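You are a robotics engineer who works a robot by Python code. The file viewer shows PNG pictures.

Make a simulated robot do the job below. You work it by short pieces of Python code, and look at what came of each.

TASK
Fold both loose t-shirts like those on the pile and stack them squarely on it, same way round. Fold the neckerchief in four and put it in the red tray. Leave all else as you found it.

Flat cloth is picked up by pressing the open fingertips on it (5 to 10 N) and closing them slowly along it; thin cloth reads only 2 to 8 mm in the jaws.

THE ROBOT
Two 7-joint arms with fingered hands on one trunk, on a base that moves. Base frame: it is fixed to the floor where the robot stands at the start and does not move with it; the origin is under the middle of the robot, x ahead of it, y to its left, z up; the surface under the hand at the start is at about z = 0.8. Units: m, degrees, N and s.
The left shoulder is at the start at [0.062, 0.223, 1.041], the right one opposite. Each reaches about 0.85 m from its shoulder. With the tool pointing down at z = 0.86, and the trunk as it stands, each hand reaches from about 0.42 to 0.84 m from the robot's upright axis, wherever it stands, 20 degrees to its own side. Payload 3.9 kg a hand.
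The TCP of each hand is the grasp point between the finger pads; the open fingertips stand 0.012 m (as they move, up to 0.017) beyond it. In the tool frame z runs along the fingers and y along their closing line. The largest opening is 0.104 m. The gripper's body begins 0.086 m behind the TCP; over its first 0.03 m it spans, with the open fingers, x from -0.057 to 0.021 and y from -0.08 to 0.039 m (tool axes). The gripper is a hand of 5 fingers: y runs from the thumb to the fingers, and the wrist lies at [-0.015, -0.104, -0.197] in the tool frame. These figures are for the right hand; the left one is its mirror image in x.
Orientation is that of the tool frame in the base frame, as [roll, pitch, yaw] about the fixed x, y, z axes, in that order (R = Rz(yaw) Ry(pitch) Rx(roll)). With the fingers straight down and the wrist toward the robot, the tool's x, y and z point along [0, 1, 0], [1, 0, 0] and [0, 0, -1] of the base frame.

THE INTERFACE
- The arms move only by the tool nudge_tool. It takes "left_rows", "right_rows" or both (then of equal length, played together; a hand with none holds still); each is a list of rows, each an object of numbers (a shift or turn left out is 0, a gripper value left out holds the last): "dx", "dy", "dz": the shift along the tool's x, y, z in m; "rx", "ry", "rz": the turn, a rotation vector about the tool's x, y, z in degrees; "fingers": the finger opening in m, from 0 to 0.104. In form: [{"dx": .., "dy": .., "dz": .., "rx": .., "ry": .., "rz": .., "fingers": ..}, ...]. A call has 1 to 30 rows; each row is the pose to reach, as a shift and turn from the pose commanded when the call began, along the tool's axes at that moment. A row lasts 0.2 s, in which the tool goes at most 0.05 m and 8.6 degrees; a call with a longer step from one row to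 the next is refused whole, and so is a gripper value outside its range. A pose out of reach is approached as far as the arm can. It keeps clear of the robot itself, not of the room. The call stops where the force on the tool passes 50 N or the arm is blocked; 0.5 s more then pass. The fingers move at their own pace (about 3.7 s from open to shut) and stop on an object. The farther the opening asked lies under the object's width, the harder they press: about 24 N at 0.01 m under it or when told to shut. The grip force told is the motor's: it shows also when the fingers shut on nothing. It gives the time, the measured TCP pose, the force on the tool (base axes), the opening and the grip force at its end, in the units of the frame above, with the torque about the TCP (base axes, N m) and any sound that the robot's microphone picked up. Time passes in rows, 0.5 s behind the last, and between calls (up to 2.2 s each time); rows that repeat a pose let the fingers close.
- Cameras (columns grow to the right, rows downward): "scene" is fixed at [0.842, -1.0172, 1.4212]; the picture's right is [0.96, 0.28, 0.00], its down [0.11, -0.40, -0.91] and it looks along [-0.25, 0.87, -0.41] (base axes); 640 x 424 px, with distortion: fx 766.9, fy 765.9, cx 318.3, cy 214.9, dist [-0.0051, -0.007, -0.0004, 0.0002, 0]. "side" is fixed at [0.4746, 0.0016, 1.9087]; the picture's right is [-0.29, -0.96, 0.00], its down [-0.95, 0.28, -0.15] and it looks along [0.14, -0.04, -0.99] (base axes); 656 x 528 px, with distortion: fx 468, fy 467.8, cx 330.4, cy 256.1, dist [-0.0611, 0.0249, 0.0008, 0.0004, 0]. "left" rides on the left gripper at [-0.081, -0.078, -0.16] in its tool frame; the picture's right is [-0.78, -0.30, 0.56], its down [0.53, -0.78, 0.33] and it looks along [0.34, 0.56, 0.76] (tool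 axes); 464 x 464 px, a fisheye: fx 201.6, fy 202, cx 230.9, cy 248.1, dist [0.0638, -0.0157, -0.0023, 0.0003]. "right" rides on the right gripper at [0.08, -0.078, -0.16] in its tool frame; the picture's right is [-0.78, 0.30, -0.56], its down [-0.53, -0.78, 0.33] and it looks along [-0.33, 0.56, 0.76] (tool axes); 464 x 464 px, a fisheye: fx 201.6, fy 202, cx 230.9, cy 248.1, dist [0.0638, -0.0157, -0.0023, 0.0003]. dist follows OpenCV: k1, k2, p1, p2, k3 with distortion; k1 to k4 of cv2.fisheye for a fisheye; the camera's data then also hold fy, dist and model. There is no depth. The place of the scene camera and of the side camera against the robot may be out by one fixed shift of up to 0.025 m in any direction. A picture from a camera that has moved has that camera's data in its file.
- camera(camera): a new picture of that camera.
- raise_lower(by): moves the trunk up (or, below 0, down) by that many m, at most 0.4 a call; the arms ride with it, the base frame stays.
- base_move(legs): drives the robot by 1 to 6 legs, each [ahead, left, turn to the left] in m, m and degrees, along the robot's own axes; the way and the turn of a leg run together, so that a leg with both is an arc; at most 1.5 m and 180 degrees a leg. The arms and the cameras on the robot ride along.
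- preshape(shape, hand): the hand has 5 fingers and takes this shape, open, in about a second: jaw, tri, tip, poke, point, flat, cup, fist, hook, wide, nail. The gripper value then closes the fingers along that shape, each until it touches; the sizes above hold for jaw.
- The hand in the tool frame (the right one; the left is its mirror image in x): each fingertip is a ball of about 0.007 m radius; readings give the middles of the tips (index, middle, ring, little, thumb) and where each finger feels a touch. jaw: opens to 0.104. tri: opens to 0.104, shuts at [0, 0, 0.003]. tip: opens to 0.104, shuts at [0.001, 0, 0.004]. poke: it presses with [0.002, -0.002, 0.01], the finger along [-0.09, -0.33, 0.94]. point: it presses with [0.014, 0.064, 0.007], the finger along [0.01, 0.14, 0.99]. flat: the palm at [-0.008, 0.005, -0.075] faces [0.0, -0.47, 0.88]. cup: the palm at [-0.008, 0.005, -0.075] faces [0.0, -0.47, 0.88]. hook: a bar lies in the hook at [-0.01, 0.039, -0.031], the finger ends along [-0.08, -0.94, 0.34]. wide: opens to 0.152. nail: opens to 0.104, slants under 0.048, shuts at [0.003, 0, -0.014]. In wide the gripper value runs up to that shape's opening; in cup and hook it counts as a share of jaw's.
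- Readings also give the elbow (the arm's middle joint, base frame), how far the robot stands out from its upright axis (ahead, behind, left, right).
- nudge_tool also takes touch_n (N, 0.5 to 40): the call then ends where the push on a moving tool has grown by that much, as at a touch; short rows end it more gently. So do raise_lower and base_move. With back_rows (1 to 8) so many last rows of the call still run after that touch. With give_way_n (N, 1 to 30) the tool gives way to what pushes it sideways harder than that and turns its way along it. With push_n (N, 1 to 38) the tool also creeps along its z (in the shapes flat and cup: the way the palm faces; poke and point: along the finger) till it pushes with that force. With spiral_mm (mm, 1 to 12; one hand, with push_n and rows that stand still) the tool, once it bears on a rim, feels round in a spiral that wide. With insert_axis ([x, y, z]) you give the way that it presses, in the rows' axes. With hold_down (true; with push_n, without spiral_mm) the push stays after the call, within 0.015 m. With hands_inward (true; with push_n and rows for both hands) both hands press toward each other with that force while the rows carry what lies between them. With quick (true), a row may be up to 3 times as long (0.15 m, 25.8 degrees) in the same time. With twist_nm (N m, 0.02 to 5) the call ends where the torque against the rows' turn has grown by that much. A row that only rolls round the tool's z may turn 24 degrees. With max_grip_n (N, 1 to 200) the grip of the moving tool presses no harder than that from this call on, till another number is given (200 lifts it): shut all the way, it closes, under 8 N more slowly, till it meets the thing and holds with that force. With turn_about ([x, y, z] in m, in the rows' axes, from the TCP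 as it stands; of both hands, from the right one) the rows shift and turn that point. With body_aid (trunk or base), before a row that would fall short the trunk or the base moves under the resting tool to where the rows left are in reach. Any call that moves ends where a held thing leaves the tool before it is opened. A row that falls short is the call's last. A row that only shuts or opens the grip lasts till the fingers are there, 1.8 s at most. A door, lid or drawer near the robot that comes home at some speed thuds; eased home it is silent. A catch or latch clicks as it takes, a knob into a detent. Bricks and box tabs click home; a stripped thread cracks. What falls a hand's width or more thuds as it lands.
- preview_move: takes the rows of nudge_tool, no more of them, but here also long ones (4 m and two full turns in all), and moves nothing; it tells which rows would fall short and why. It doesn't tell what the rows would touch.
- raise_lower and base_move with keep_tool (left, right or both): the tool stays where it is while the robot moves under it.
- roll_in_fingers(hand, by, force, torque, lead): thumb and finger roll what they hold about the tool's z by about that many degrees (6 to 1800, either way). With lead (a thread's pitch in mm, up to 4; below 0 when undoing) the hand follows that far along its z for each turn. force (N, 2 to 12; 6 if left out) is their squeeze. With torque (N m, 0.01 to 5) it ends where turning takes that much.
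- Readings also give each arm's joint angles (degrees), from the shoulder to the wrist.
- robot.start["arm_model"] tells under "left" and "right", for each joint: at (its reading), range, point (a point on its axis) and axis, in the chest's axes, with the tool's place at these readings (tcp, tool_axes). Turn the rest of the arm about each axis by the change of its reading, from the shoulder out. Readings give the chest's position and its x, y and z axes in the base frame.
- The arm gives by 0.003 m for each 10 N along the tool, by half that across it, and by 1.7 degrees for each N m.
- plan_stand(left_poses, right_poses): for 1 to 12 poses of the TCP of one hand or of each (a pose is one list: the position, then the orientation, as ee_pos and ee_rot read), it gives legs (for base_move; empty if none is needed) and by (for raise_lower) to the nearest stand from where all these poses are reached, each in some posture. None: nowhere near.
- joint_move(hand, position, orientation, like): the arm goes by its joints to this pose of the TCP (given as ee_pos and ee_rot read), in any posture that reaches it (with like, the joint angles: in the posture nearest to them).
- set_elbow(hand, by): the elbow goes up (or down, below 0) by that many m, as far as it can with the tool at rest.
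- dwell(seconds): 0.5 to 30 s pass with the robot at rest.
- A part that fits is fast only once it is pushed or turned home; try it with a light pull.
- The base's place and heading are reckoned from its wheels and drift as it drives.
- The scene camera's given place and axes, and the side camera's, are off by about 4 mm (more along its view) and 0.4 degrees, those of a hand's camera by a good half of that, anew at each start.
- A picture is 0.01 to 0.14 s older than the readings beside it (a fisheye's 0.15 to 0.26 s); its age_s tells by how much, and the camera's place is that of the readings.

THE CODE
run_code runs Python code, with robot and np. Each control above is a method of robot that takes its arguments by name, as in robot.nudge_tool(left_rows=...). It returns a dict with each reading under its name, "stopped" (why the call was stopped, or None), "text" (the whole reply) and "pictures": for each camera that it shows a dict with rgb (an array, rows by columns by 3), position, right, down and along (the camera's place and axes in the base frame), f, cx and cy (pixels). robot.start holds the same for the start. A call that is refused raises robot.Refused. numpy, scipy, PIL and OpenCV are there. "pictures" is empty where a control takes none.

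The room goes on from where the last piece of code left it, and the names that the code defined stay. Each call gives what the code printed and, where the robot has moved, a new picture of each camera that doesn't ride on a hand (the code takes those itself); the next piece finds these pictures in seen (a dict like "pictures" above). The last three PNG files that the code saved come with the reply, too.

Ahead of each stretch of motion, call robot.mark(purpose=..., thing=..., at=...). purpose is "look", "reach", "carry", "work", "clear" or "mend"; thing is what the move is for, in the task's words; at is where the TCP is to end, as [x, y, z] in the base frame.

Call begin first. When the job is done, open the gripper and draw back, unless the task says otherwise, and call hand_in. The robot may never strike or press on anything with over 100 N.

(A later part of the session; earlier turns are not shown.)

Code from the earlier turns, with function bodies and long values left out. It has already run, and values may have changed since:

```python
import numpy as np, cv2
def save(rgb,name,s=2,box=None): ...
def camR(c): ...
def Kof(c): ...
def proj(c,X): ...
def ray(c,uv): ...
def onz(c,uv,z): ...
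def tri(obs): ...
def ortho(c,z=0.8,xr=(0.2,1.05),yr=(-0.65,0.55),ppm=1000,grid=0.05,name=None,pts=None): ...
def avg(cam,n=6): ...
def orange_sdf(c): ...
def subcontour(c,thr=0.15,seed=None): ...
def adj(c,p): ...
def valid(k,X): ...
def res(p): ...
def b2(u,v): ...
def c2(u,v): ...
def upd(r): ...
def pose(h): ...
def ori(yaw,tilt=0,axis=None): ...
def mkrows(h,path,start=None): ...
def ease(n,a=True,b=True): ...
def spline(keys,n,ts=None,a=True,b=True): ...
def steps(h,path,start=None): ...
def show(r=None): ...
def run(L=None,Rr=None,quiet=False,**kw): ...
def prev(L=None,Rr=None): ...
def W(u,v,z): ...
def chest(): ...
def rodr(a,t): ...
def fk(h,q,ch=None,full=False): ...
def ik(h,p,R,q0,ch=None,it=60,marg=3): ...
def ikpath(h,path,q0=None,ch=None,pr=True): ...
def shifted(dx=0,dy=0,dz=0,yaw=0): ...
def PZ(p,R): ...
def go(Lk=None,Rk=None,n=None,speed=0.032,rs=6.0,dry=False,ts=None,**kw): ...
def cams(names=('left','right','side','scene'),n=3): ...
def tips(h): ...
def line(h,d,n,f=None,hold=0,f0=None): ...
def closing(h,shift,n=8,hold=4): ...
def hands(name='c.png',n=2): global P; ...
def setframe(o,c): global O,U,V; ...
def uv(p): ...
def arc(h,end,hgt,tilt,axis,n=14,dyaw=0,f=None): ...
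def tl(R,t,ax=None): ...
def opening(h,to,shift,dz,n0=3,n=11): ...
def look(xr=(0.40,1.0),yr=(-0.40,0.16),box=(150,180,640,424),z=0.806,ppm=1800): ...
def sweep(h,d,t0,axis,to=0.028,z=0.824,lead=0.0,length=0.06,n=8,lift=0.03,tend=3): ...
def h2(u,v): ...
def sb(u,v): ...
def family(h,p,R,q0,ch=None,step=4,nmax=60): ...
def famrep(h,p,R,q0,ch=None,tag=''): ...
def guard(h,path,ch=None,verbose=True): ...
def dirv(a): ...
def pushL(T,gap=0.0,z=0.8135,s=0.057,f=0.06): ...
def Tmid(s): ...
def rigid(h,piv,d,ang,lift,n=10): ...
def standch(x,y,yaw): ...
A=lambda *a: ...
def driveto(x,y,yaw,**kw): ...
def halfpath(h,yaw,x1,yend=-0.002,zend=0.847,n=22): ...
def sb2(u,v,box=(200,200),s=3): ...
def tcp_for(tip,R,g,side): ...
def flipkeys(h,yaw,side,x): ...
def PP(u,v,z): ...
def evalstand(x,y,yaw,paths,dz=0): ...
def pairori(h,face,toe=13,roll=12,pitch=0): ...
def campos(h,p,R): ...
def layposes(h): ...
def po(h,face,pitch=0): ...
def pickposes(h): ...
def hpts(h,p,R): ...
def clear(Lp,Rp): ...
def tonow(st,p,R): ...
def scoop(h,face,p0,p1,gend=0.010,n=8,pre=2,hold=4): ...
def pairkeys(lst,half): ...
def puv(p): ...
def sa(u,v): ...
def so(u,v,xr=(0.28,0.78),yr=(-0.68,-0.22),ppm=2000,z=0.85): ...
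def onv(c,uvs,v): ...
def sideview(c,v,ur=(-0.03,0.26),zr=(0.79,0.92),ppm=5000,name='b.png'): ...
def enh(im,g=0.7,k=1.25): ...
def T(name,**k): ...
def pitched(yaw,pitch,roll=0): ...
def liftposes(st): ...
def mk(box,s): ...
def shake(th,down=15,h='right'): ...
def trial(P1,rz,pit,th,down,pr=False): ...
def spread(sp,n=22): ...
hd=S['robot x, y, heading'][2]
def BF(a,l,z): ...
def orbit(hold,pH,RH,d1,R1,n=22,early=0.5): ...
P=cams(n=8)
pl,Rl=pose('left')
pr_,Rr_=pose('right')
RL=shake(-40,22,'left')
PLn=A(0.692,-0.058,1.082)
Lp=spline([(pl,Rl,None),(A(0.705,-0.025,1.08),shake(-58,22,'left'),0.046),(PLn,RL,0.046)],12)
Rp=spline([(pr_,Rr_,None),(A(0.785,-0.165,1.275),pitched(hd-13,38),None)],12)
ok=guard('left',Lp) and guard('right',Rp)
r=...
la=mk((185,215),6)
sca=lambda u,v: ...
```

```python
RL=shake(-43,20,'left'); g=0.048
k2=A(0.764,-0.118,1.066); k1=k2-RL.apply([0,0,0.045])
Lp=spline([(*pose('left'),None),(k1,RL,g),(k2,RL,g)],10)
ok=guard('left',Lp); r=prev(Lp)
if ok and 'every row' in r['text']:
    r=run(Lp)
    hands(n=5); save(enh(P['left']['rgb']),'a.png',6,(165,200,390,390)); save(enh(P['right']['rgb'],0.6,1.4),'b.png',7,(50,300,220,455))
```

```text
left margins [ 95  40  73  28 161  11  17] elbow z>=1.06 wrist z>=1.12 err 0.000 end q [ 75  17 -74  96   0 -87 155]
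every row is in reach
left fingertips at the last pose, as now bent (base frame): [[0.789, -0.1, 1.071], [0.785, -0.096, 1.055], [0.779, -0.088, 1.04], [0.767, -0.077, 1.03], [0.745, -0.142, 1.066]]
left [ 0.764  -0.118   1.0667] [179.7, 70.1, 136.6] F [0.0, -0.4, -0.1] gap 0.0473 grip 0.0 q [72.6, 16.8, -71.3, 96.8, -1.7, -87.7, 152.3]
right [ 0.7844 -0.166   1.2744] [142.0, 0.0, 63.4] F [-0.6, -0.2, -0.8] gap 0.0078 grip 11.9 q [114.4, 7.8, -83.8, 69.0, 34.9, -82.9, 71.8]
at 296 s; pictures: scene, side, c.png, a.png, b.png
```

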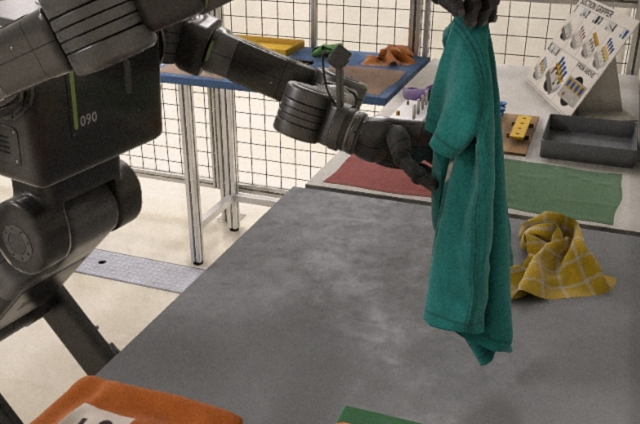

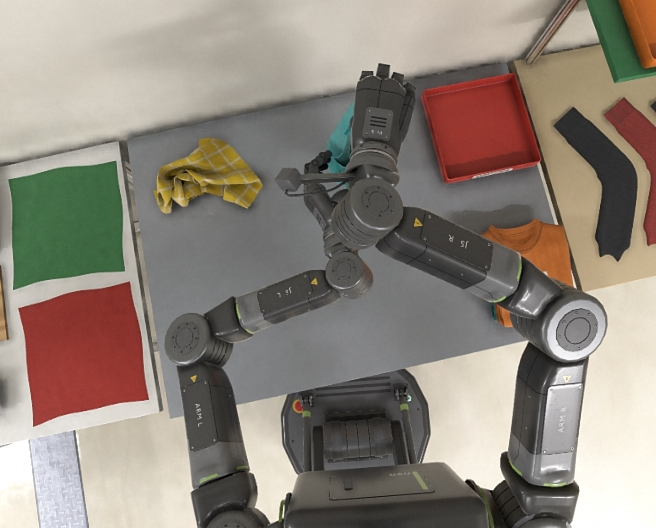

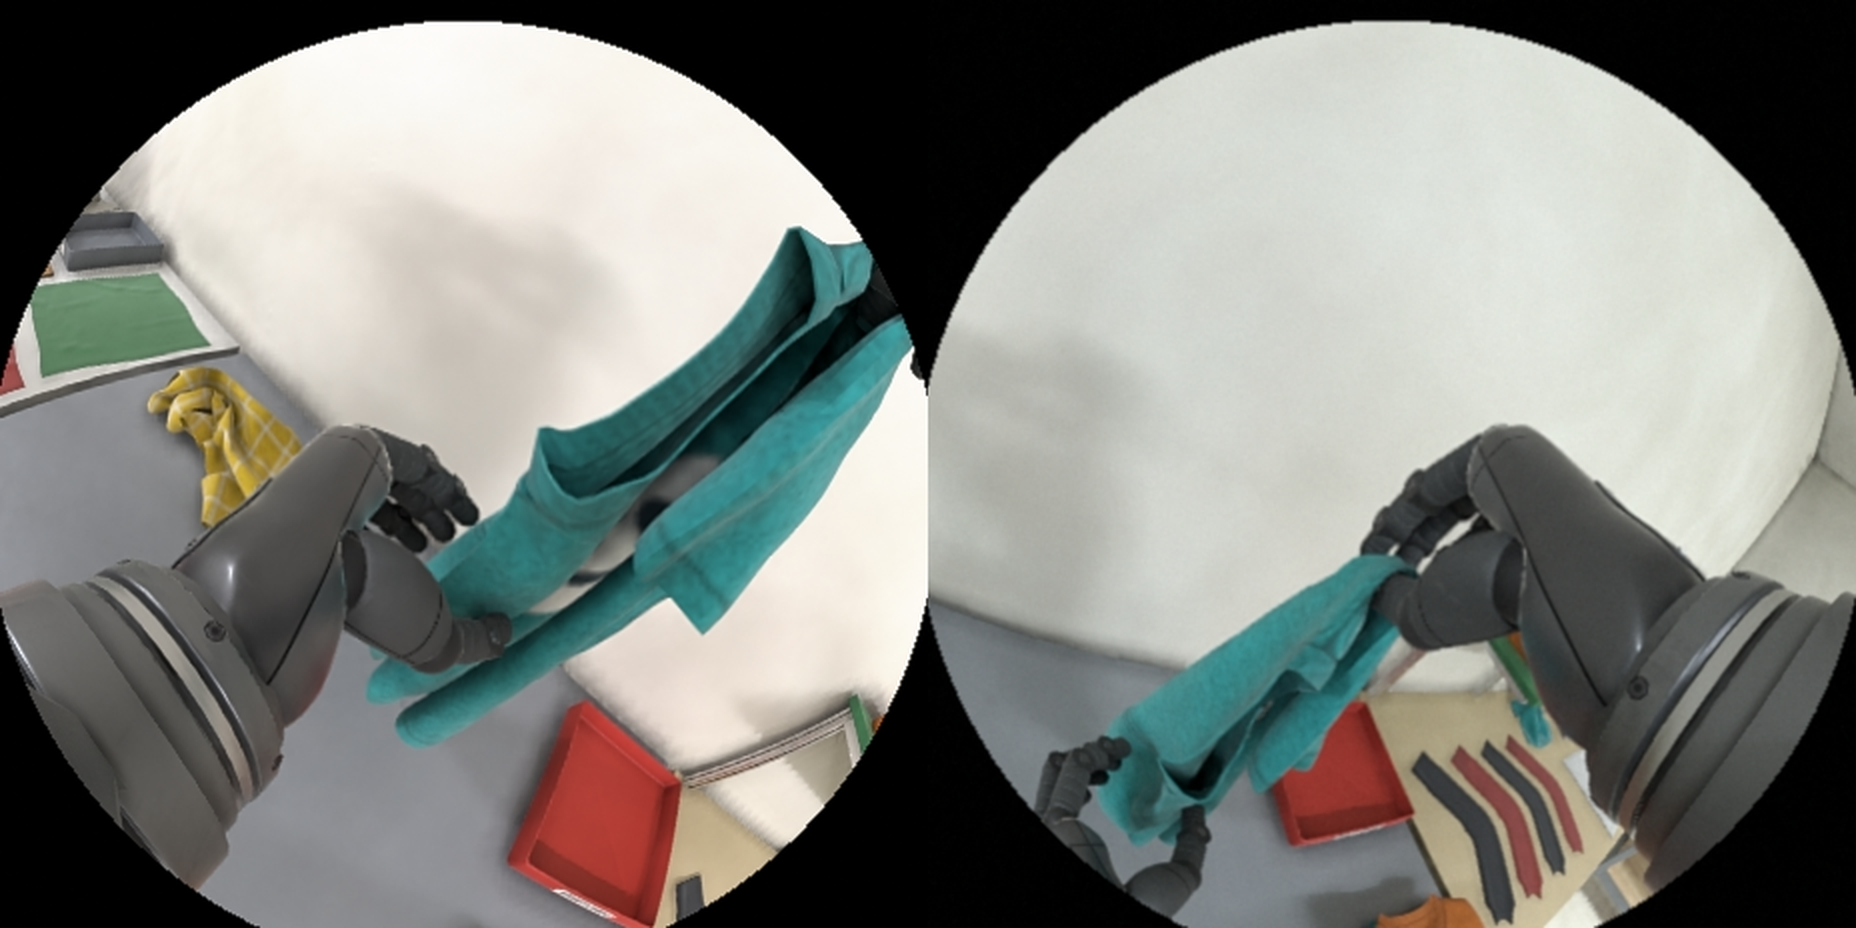

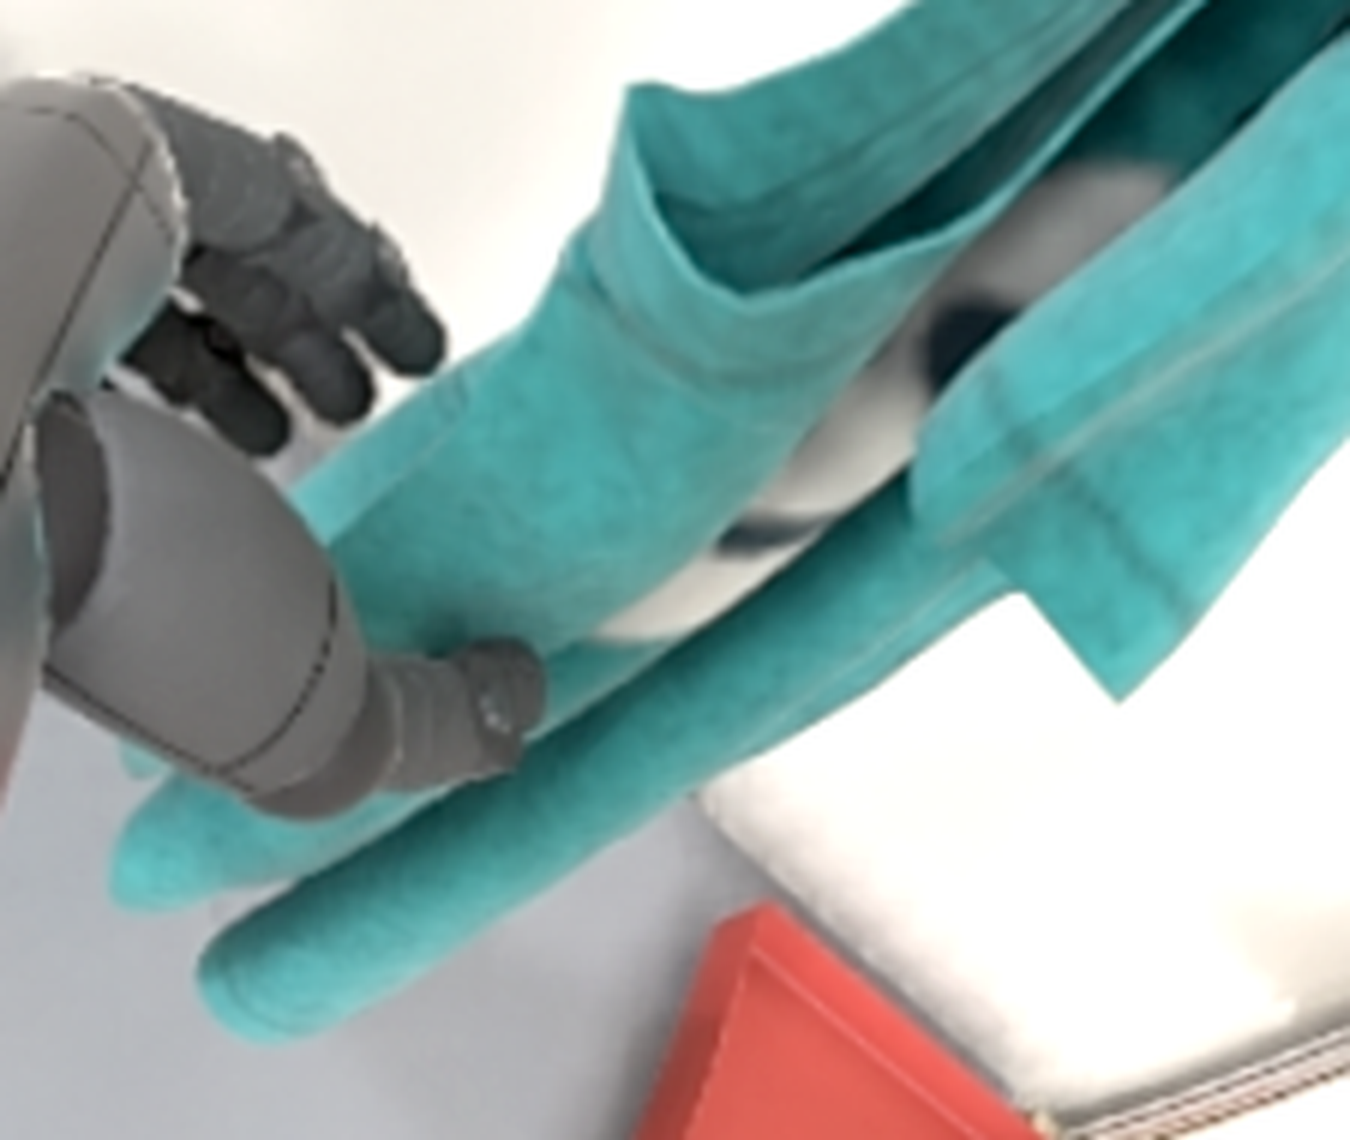

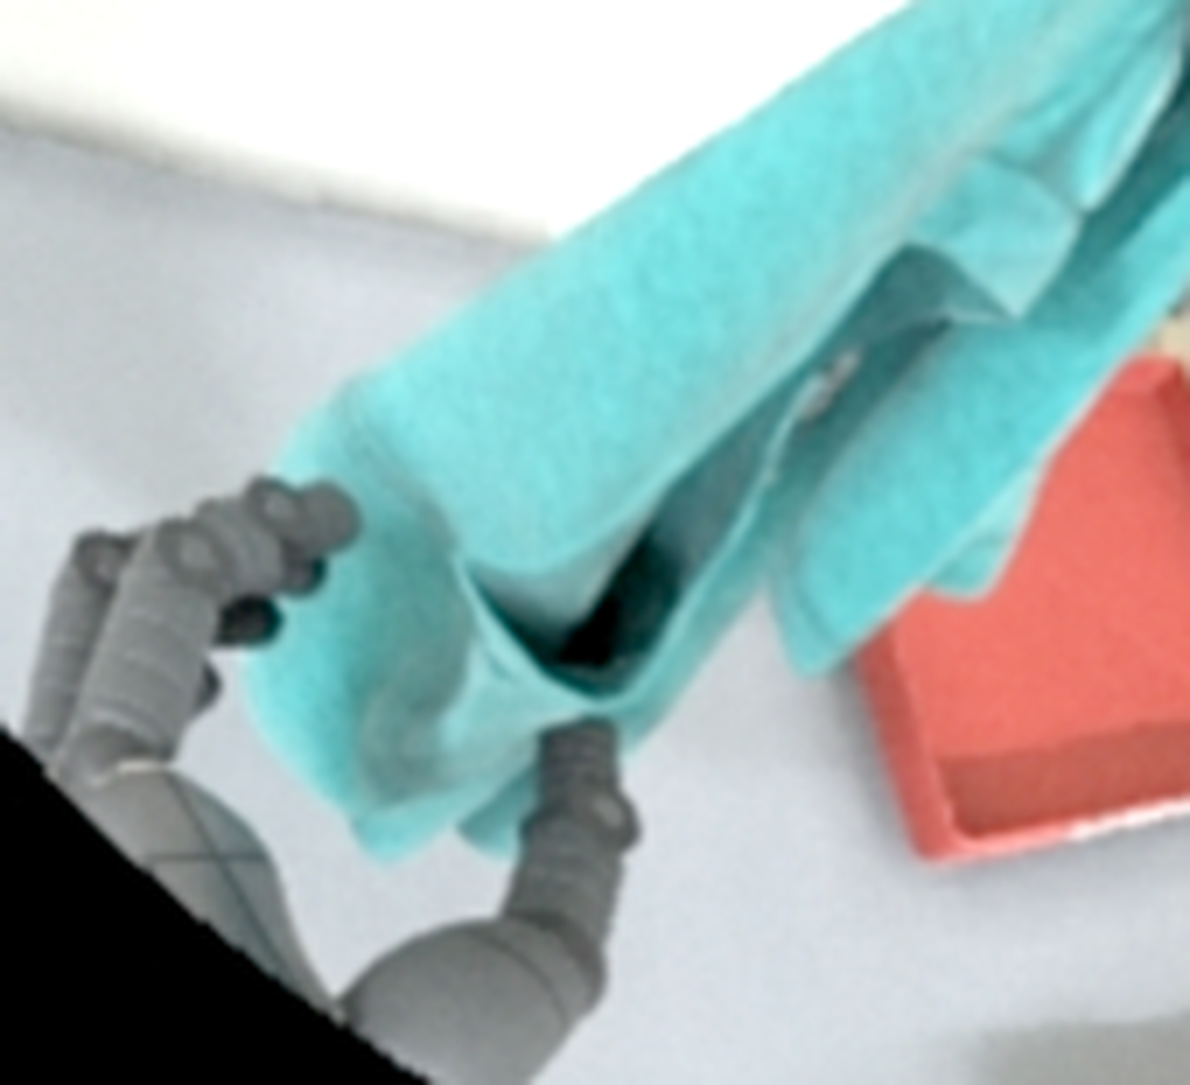

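```python
p,R=pose('left')
Lp=[(p+R.apply([0,-0.008,0.010])*min(1,1.6*s),R,max(0,0.046*(1-s)) if 0.046*(1-s)>0.011 else 0.0) for s in np.arange(1,10)/9]; Lp+=[Lp[-1]]*3
robot.mark(purpose='work',thing='teal t-shirt (pinch the left shoulder seam)',at=list(map(float,Lp[-1][0])))
r=run(Lp,max_grip_n=12)
hands(n=5); save(enh(P['left']['rgb']),'a.png',6,(165,200,390,390)); save(enh(P['right']['rgb'],0.6,1.4),'b.png',7,(50,300,220,455))
print(np.linalg.norm(pose('left')[0]-pose('right')[0]))
```

```text
left [ 0.7658 -0.13    1.0633] [179.7, 70.1, 136.6] F [-0.1, -0.5, -0.1] gap 0.0065 grip 11.7 q [73.1, 14.9, -72.4, 94.4, -1.9, -87.2, 153.3]
right [ 0.7844 -0.166   1.2744] [142.0, 0.0, 63.4] F [-0.7, -0.2, -0.9] gap 0.0078 grip 11.7 q [114.4, 7.8, -83.8, 69.1, 34.9, -82.9, 71.8]
0.21495387877402916
at 299 s; pictures: scene, side, c.png, a.png, b.png
```

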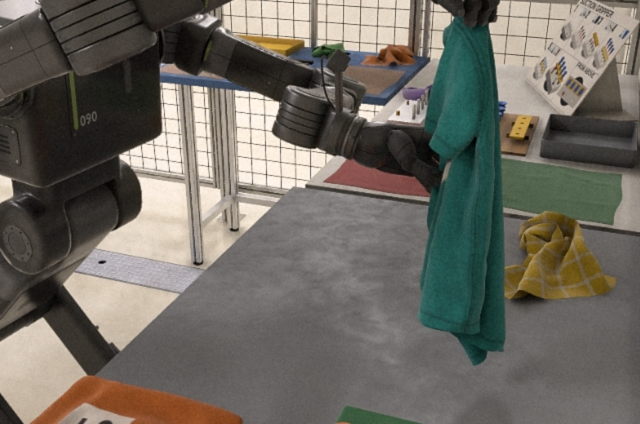

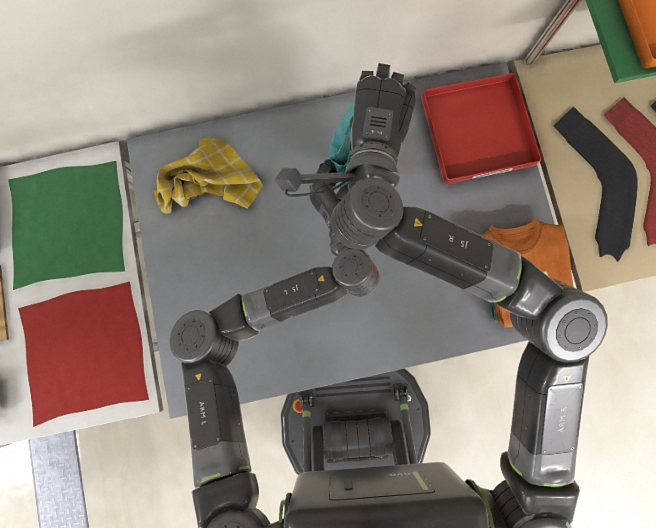

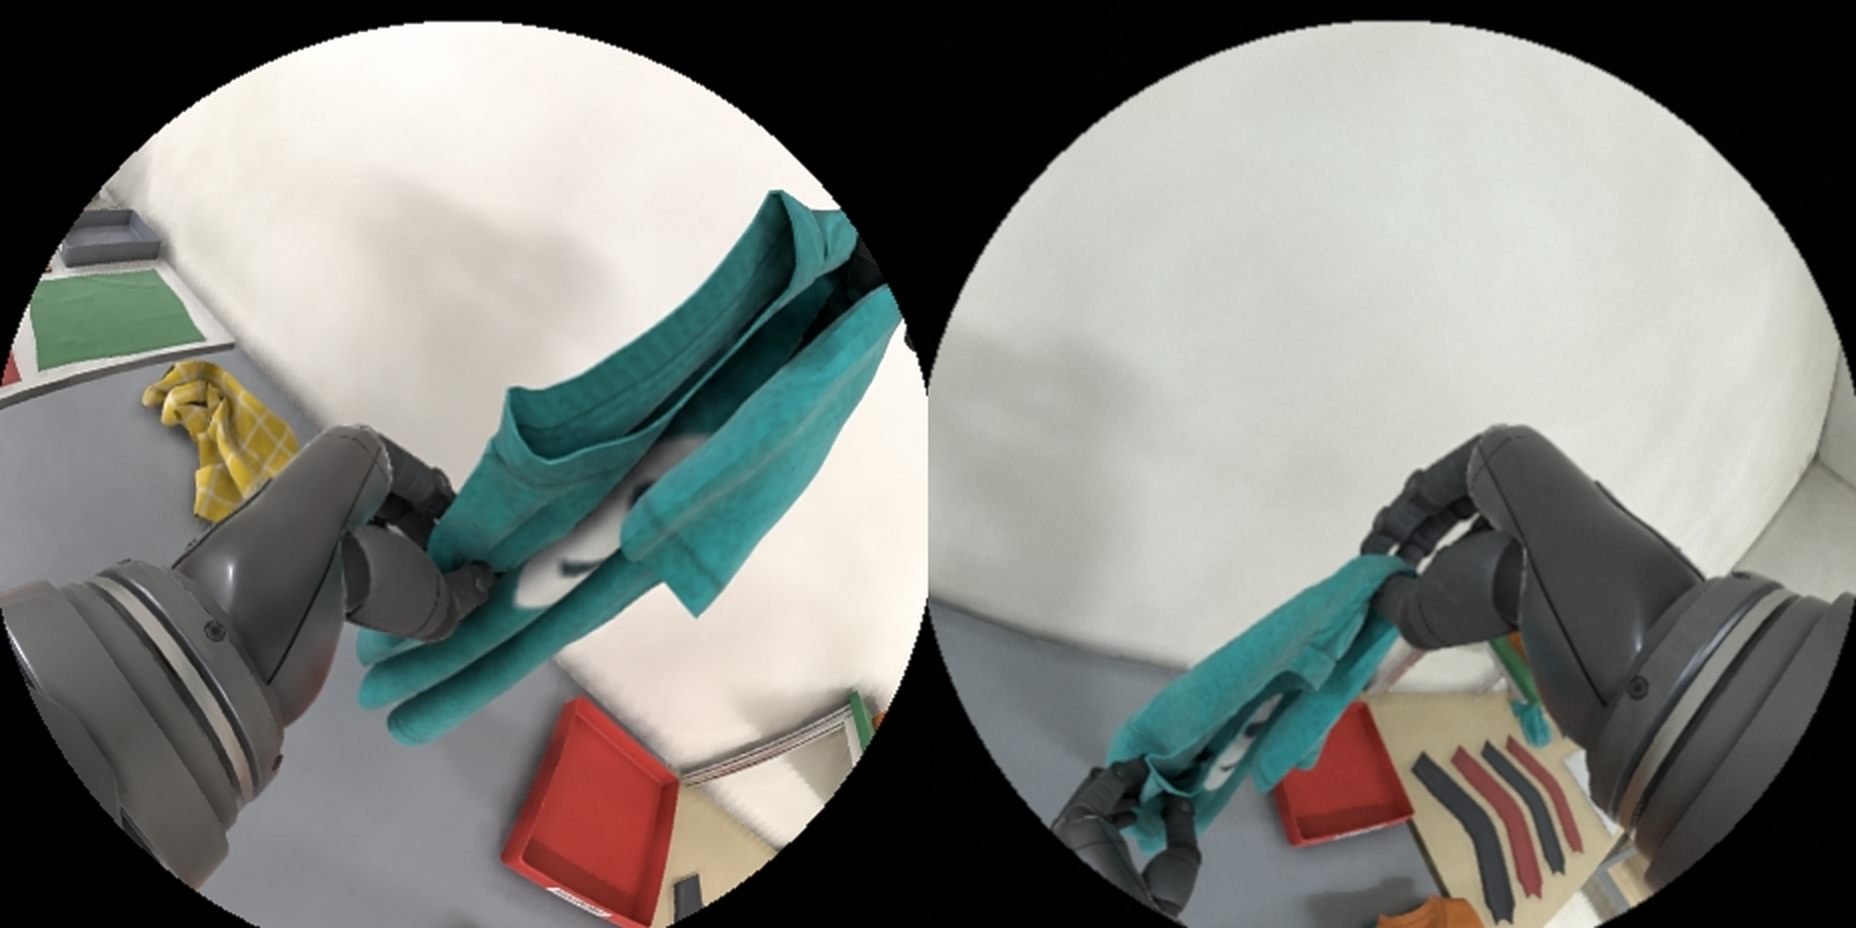

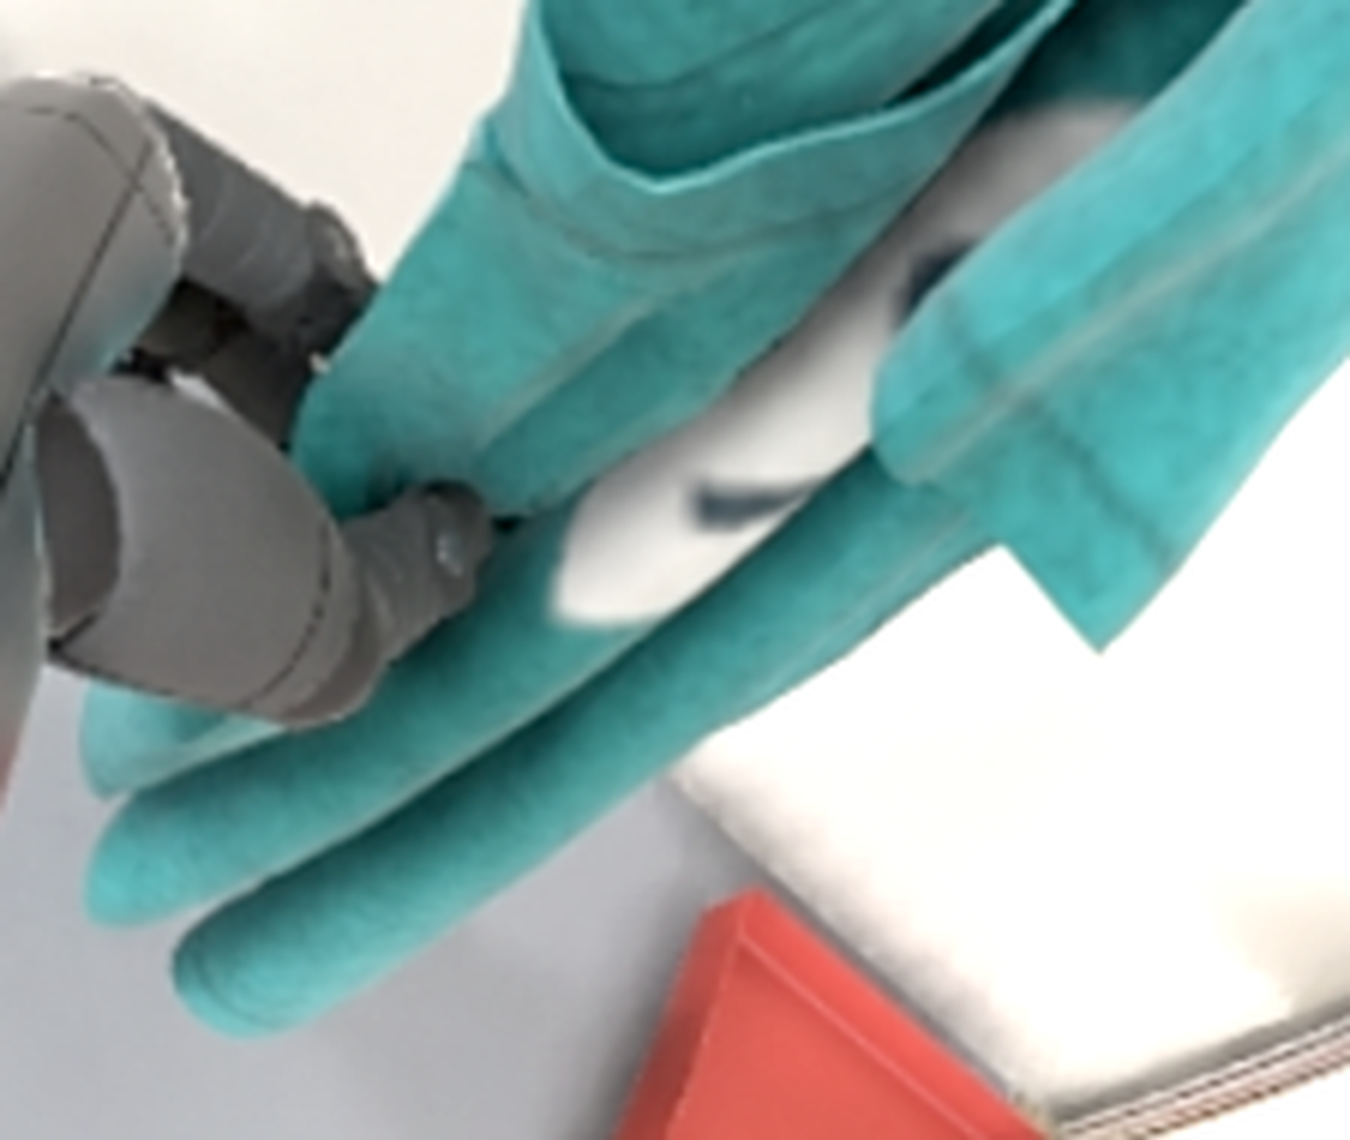

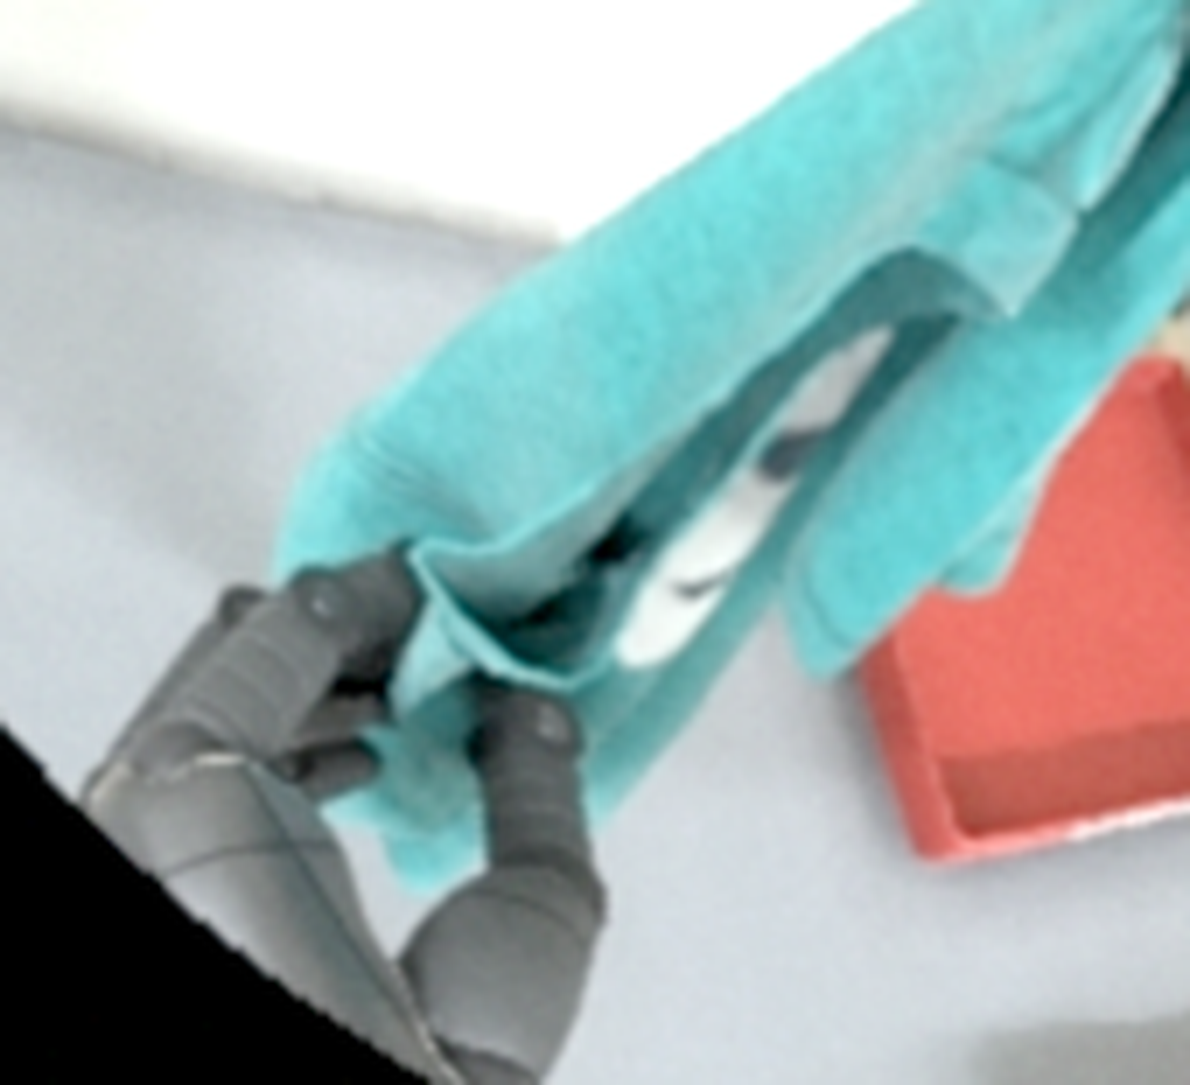

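```python
sp=0.228
cE=BF(0.715,0.0,1.262)
Lp,Rp=orbit('right',cE-dirv(hd+90)*sp/2,pairori('right',hd,8,3,42),dirv(hd+90)*sp,pairori('left',hd,8,3,42),n=22,early=0.7)
print(steps('left',Lp),steps('right',Rp),clear(Lp,Rp).min())
ok=guard('left',Lp) and guard('right',Rp); r=prev(Lp,Rp)
if ok and 'every row' in r['text'] and clear(Lp,Rp).min()>0.015:
    robot.mark(purpose='work',thing='teal t-shirt (spread it by the shoulders)',at=list(map(float,cE)))
    r=run(Lp,Rp,max_grip_n=12)
    hands(n=4); save(enh(P['scene']['rgb']),'b.png',3,(280,0,640,424)); save(enh(P['side']['rgb']),'a.png',4,(220,20,520,260))
```

```text
[np.float64(0.016752169750575873), np.float64(4.767044121793217)] [np.float64(0.005344547511310113), np.float64(1.696949780109595)] 0.051
left margins [ 55  39  54  46 119  29  19] elbow z>=1.06 wrist z>=1.12 err 0.000 end q [115  29 -93  76  45 -47  58]
right margins [ 56  31  63  67 123  33 101] elbow z>=1.24 wrist z>=1.34 err 0.000 end q [109  28 -82  76  41 -52  53]
every row is in reach
left fingertips at the last pose, as now bent (base frame): [[0.864, -0.047, 1.266], [0.866, -0.029, 1.264], [0.869, -0.012, 1.267], [0.868, 0.004, 1.278], [0.853, -0.037, 1.259]]
right fingertips at the last pose, as now bent (base frame): [[0.816, -0.252, 1.265], [0.813, -0.269, 1.266], [0.806, -0.286, 1.266], [0.799, -0.3, 1.278], [0.803, -0.258, 1.26]]
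left [ 0.8564 -0.0373  1.2625] [137.7, -3.0, 69.2] F [-0.1, -0.1, -0.6] gap 0.0057 grip 12.3 q [113.4, 29.3, -89.5, 77.1, 43.2, -49.1, 57.7]
right [ 0.8047 -0.2593  1.2616] [137.9, 2.7, 84.4] F [-0.4, 0.4, -0.3] gap 0.0078 grip 12.1 q [108.6, 28.3, -81.7, 76.6, 40.9, -52.1, 53.6]
at 305 s; pictures: scene, side, c.png, b.png, a.png
```

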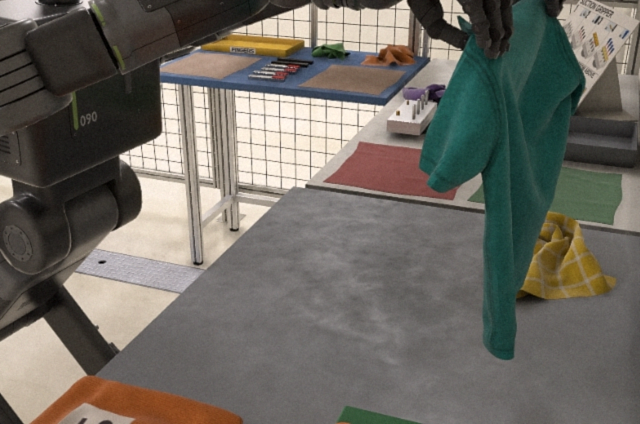

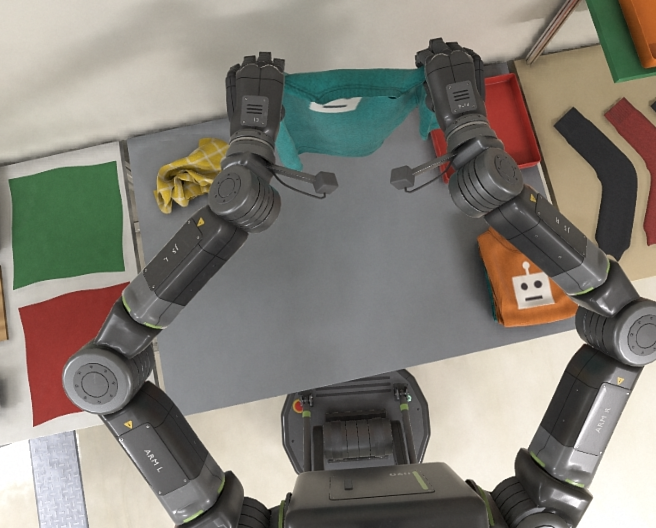

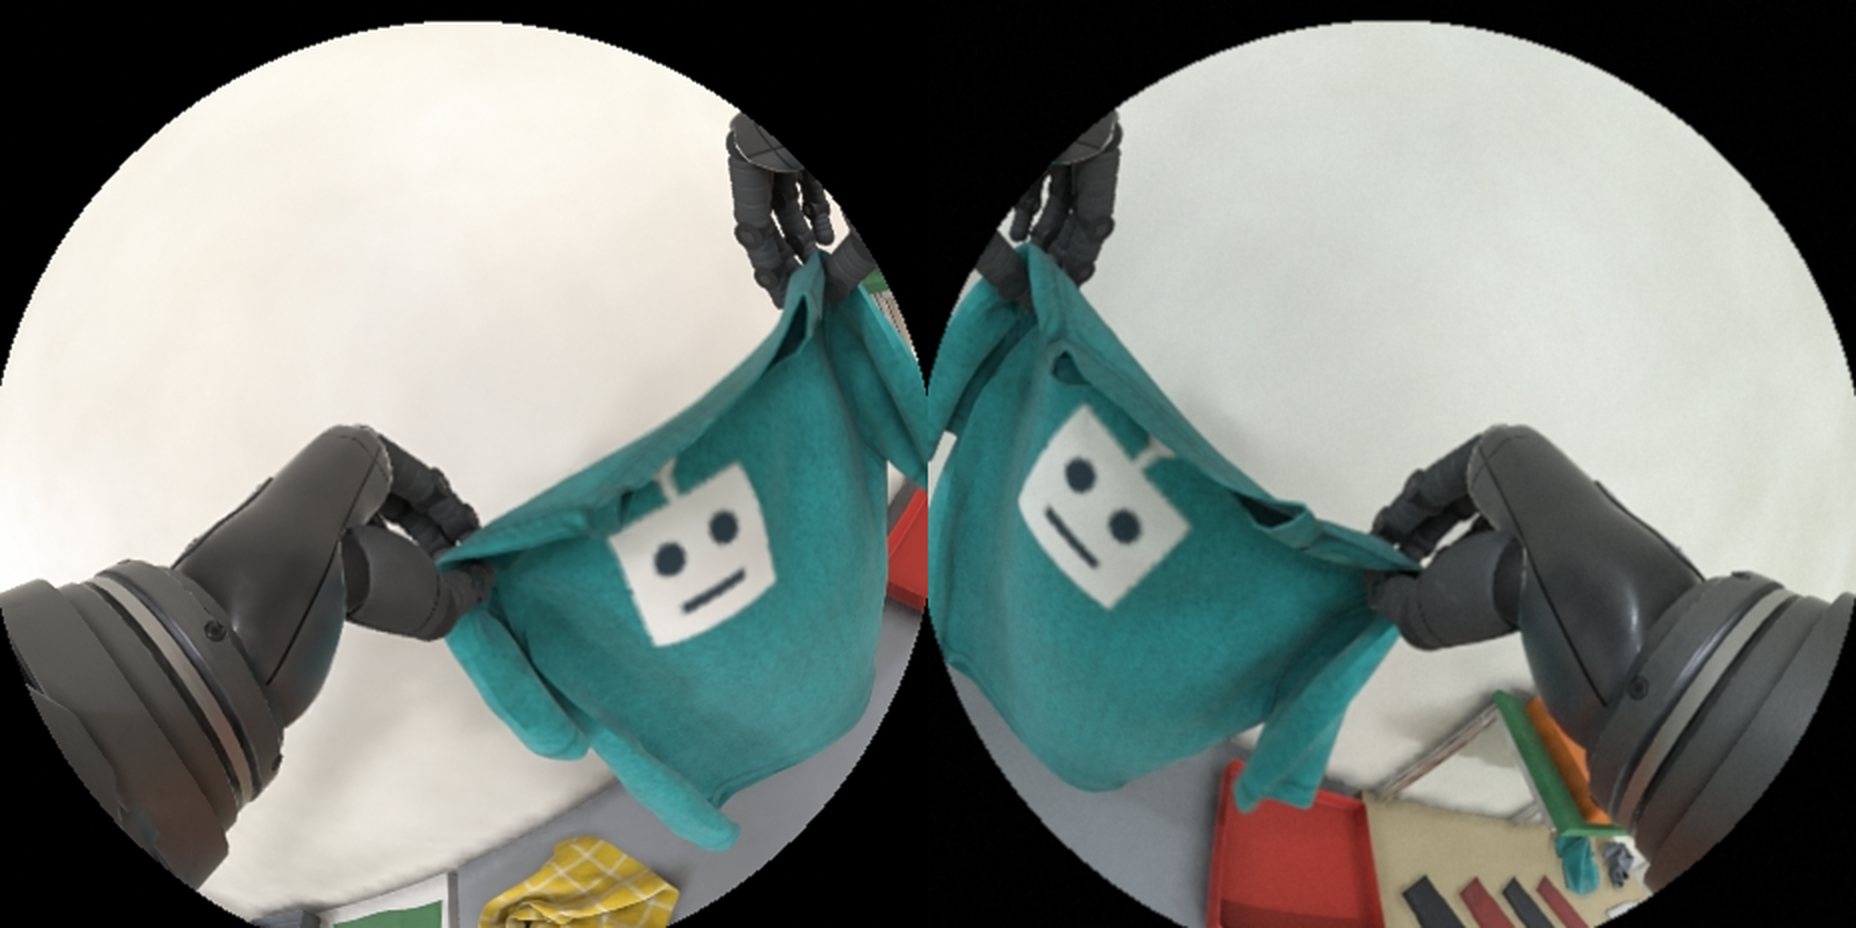

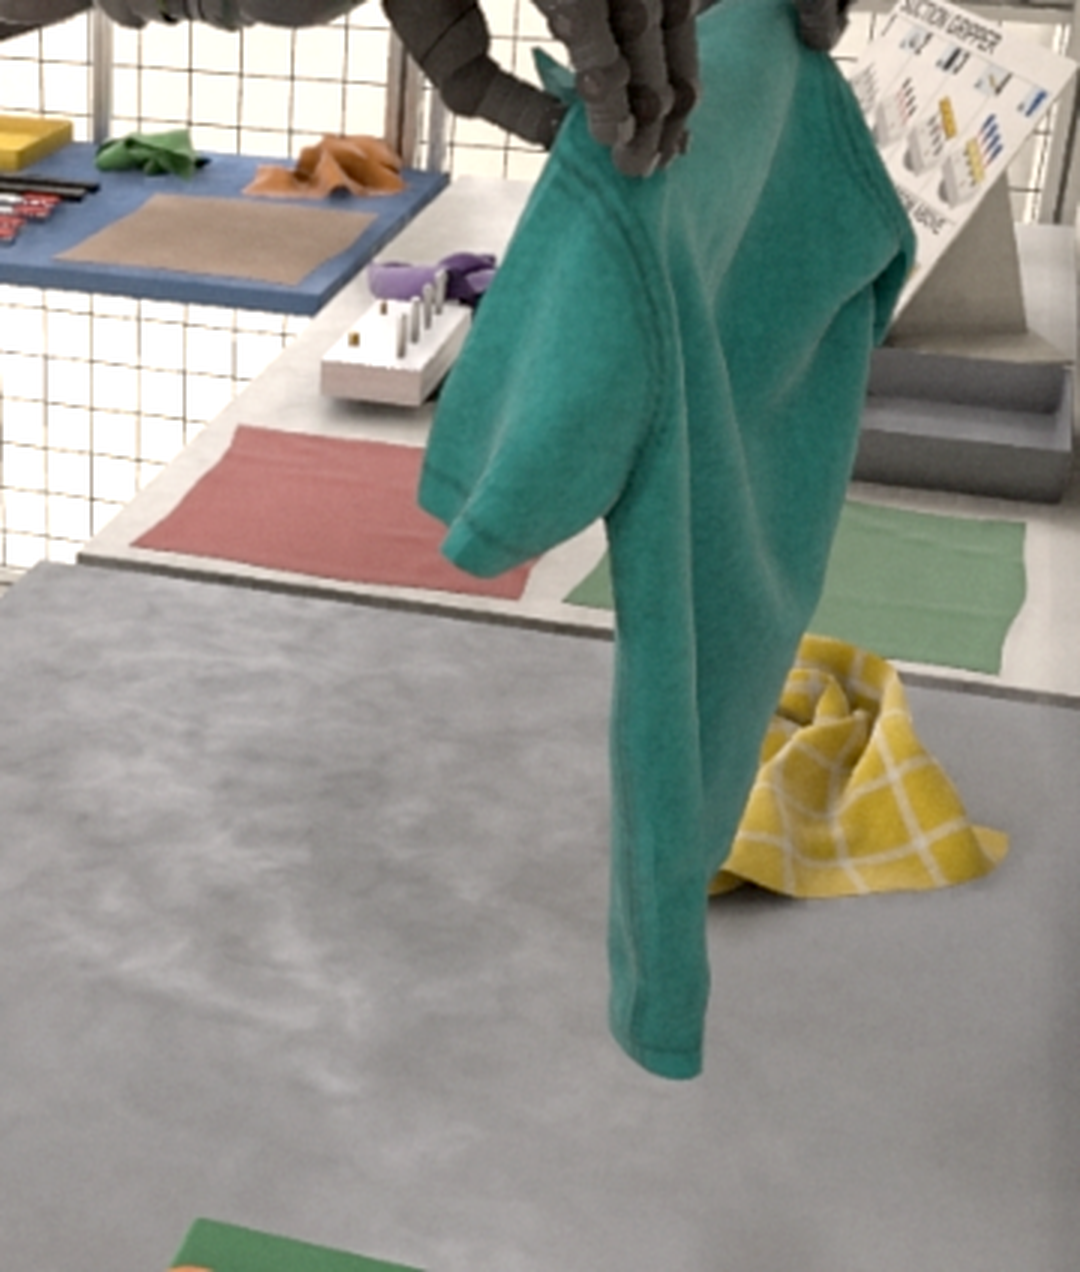

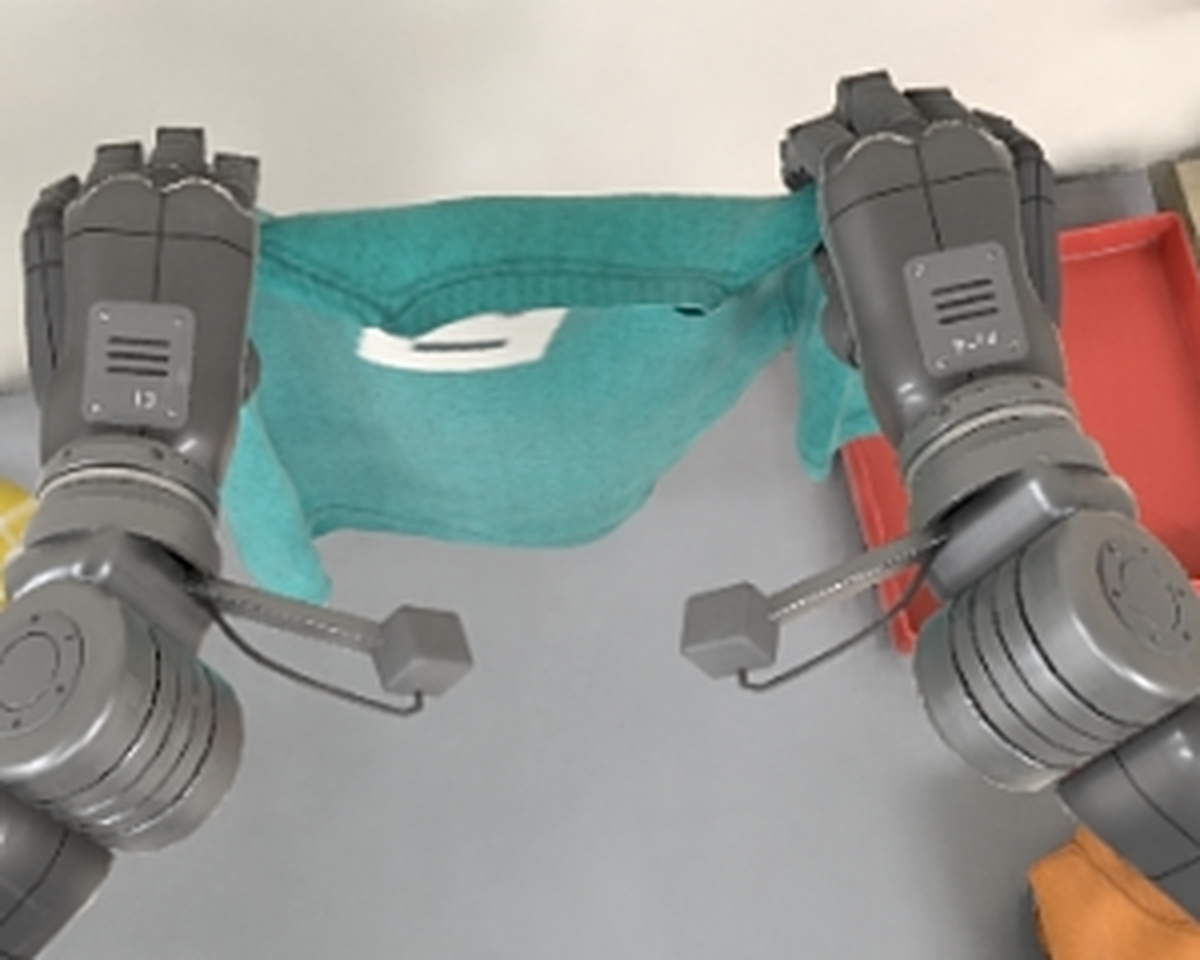

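```python
def pk(lst,sp):
    L=[];R=[]
    for a,l,z,toe,pit in lst:
        L.append((BF(a,l+sp/2,z),pairori('left',hd,toe,3,pit),None)); R.append((BF(a,l-sp/2,z),pairori('right',hd,toe,3,pit),None))
    return L,R
sp=0.231
Lk,Rk=pk([(0.785,0.02,1.245,12,45),(0.785,0.012,1.205,16,45),(0.735,-0.025,1.165,20,42),(0.66,-0.04,1.115,22,38),(0.585,-0.025,1.06,24,32)],sp)
Lp=spline([(*pose('left'),None)]+Lk,28); Rp=spline([(*pose('right'),None)]+Rk,28)
print(steps('left',Lp),steps('right',Rp),clear(Lp,Rp).min())
ok=guard('left',Lp) and guard('right',Rp); r=prev(Lp,Rp)
if ok and 'every row' in r['text']:
    robot.mark(purpose='work',thing='teal t-shirt (lay it flat, face down)',at=[0.45,-0.06,0.83])
    r=run(Lp,Rp,max_grip_n=12)
    look(xr=(0.33,1.03),yr=(-0.45,0.25),box=(200,60,640,424),ppm=1400)
```

```text
[np.float64(0.0195206269249203), np.float64(1.6093600718534535)] [np.float64(0.01950998572659316), np.float64(1.6003938580750987)] 0.058
left margins [ 57  46  54  32 114  62 109] elbow z>=1.18 wrist z>=1.18 err 0.000 end q [ 98  43 -93 112  31 -53  63]
right margins [ 62  40  60  31 121  64 117] elbow z>=1.16 wrist z>=1.18 err 0.000 end q [ 93  50 -87 113  34 -50  55]
every row is in reach
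left fingertips at the last pose, as now bent (base frame): [[0.731, -0.04, 1.061], [0.736, -0.023, 1.062], [0.744, -0.009, 1.067], [0.747, 0.005, 1.08], [0.722, -0.028, 1.057]]
right fingertips at the last pose, as now bent (base frame): [[0.681, -0.247, 1.061], [0.682, -0.264, 1.064], [0.68, -0.281, 1.068], [0.679, -0.294, 1.082], [0.669, -0.255, 1.059]]
left [ 0.7251 -0.0286  1.0604] [149.6, -10.1, 54.4] F [0.1, -0.5, -0.5] gap 0.0057 grip 12.2 q [97.8, 43.8, -92.2, 112.1, 31.5, -53.5, 61.8]
right [ 0.672  -0.2553  1.0611] [149.6, 10.2, 99.0] F [-0.4, 0.2, -0.3] gap 0.0078 grip 12.3 q [93.3, 50.5, -86.4, 113.0, 34.3, -50.5, 54.1]
at 312 s; pictures: scene, side, c.png, a.png, b.png
```

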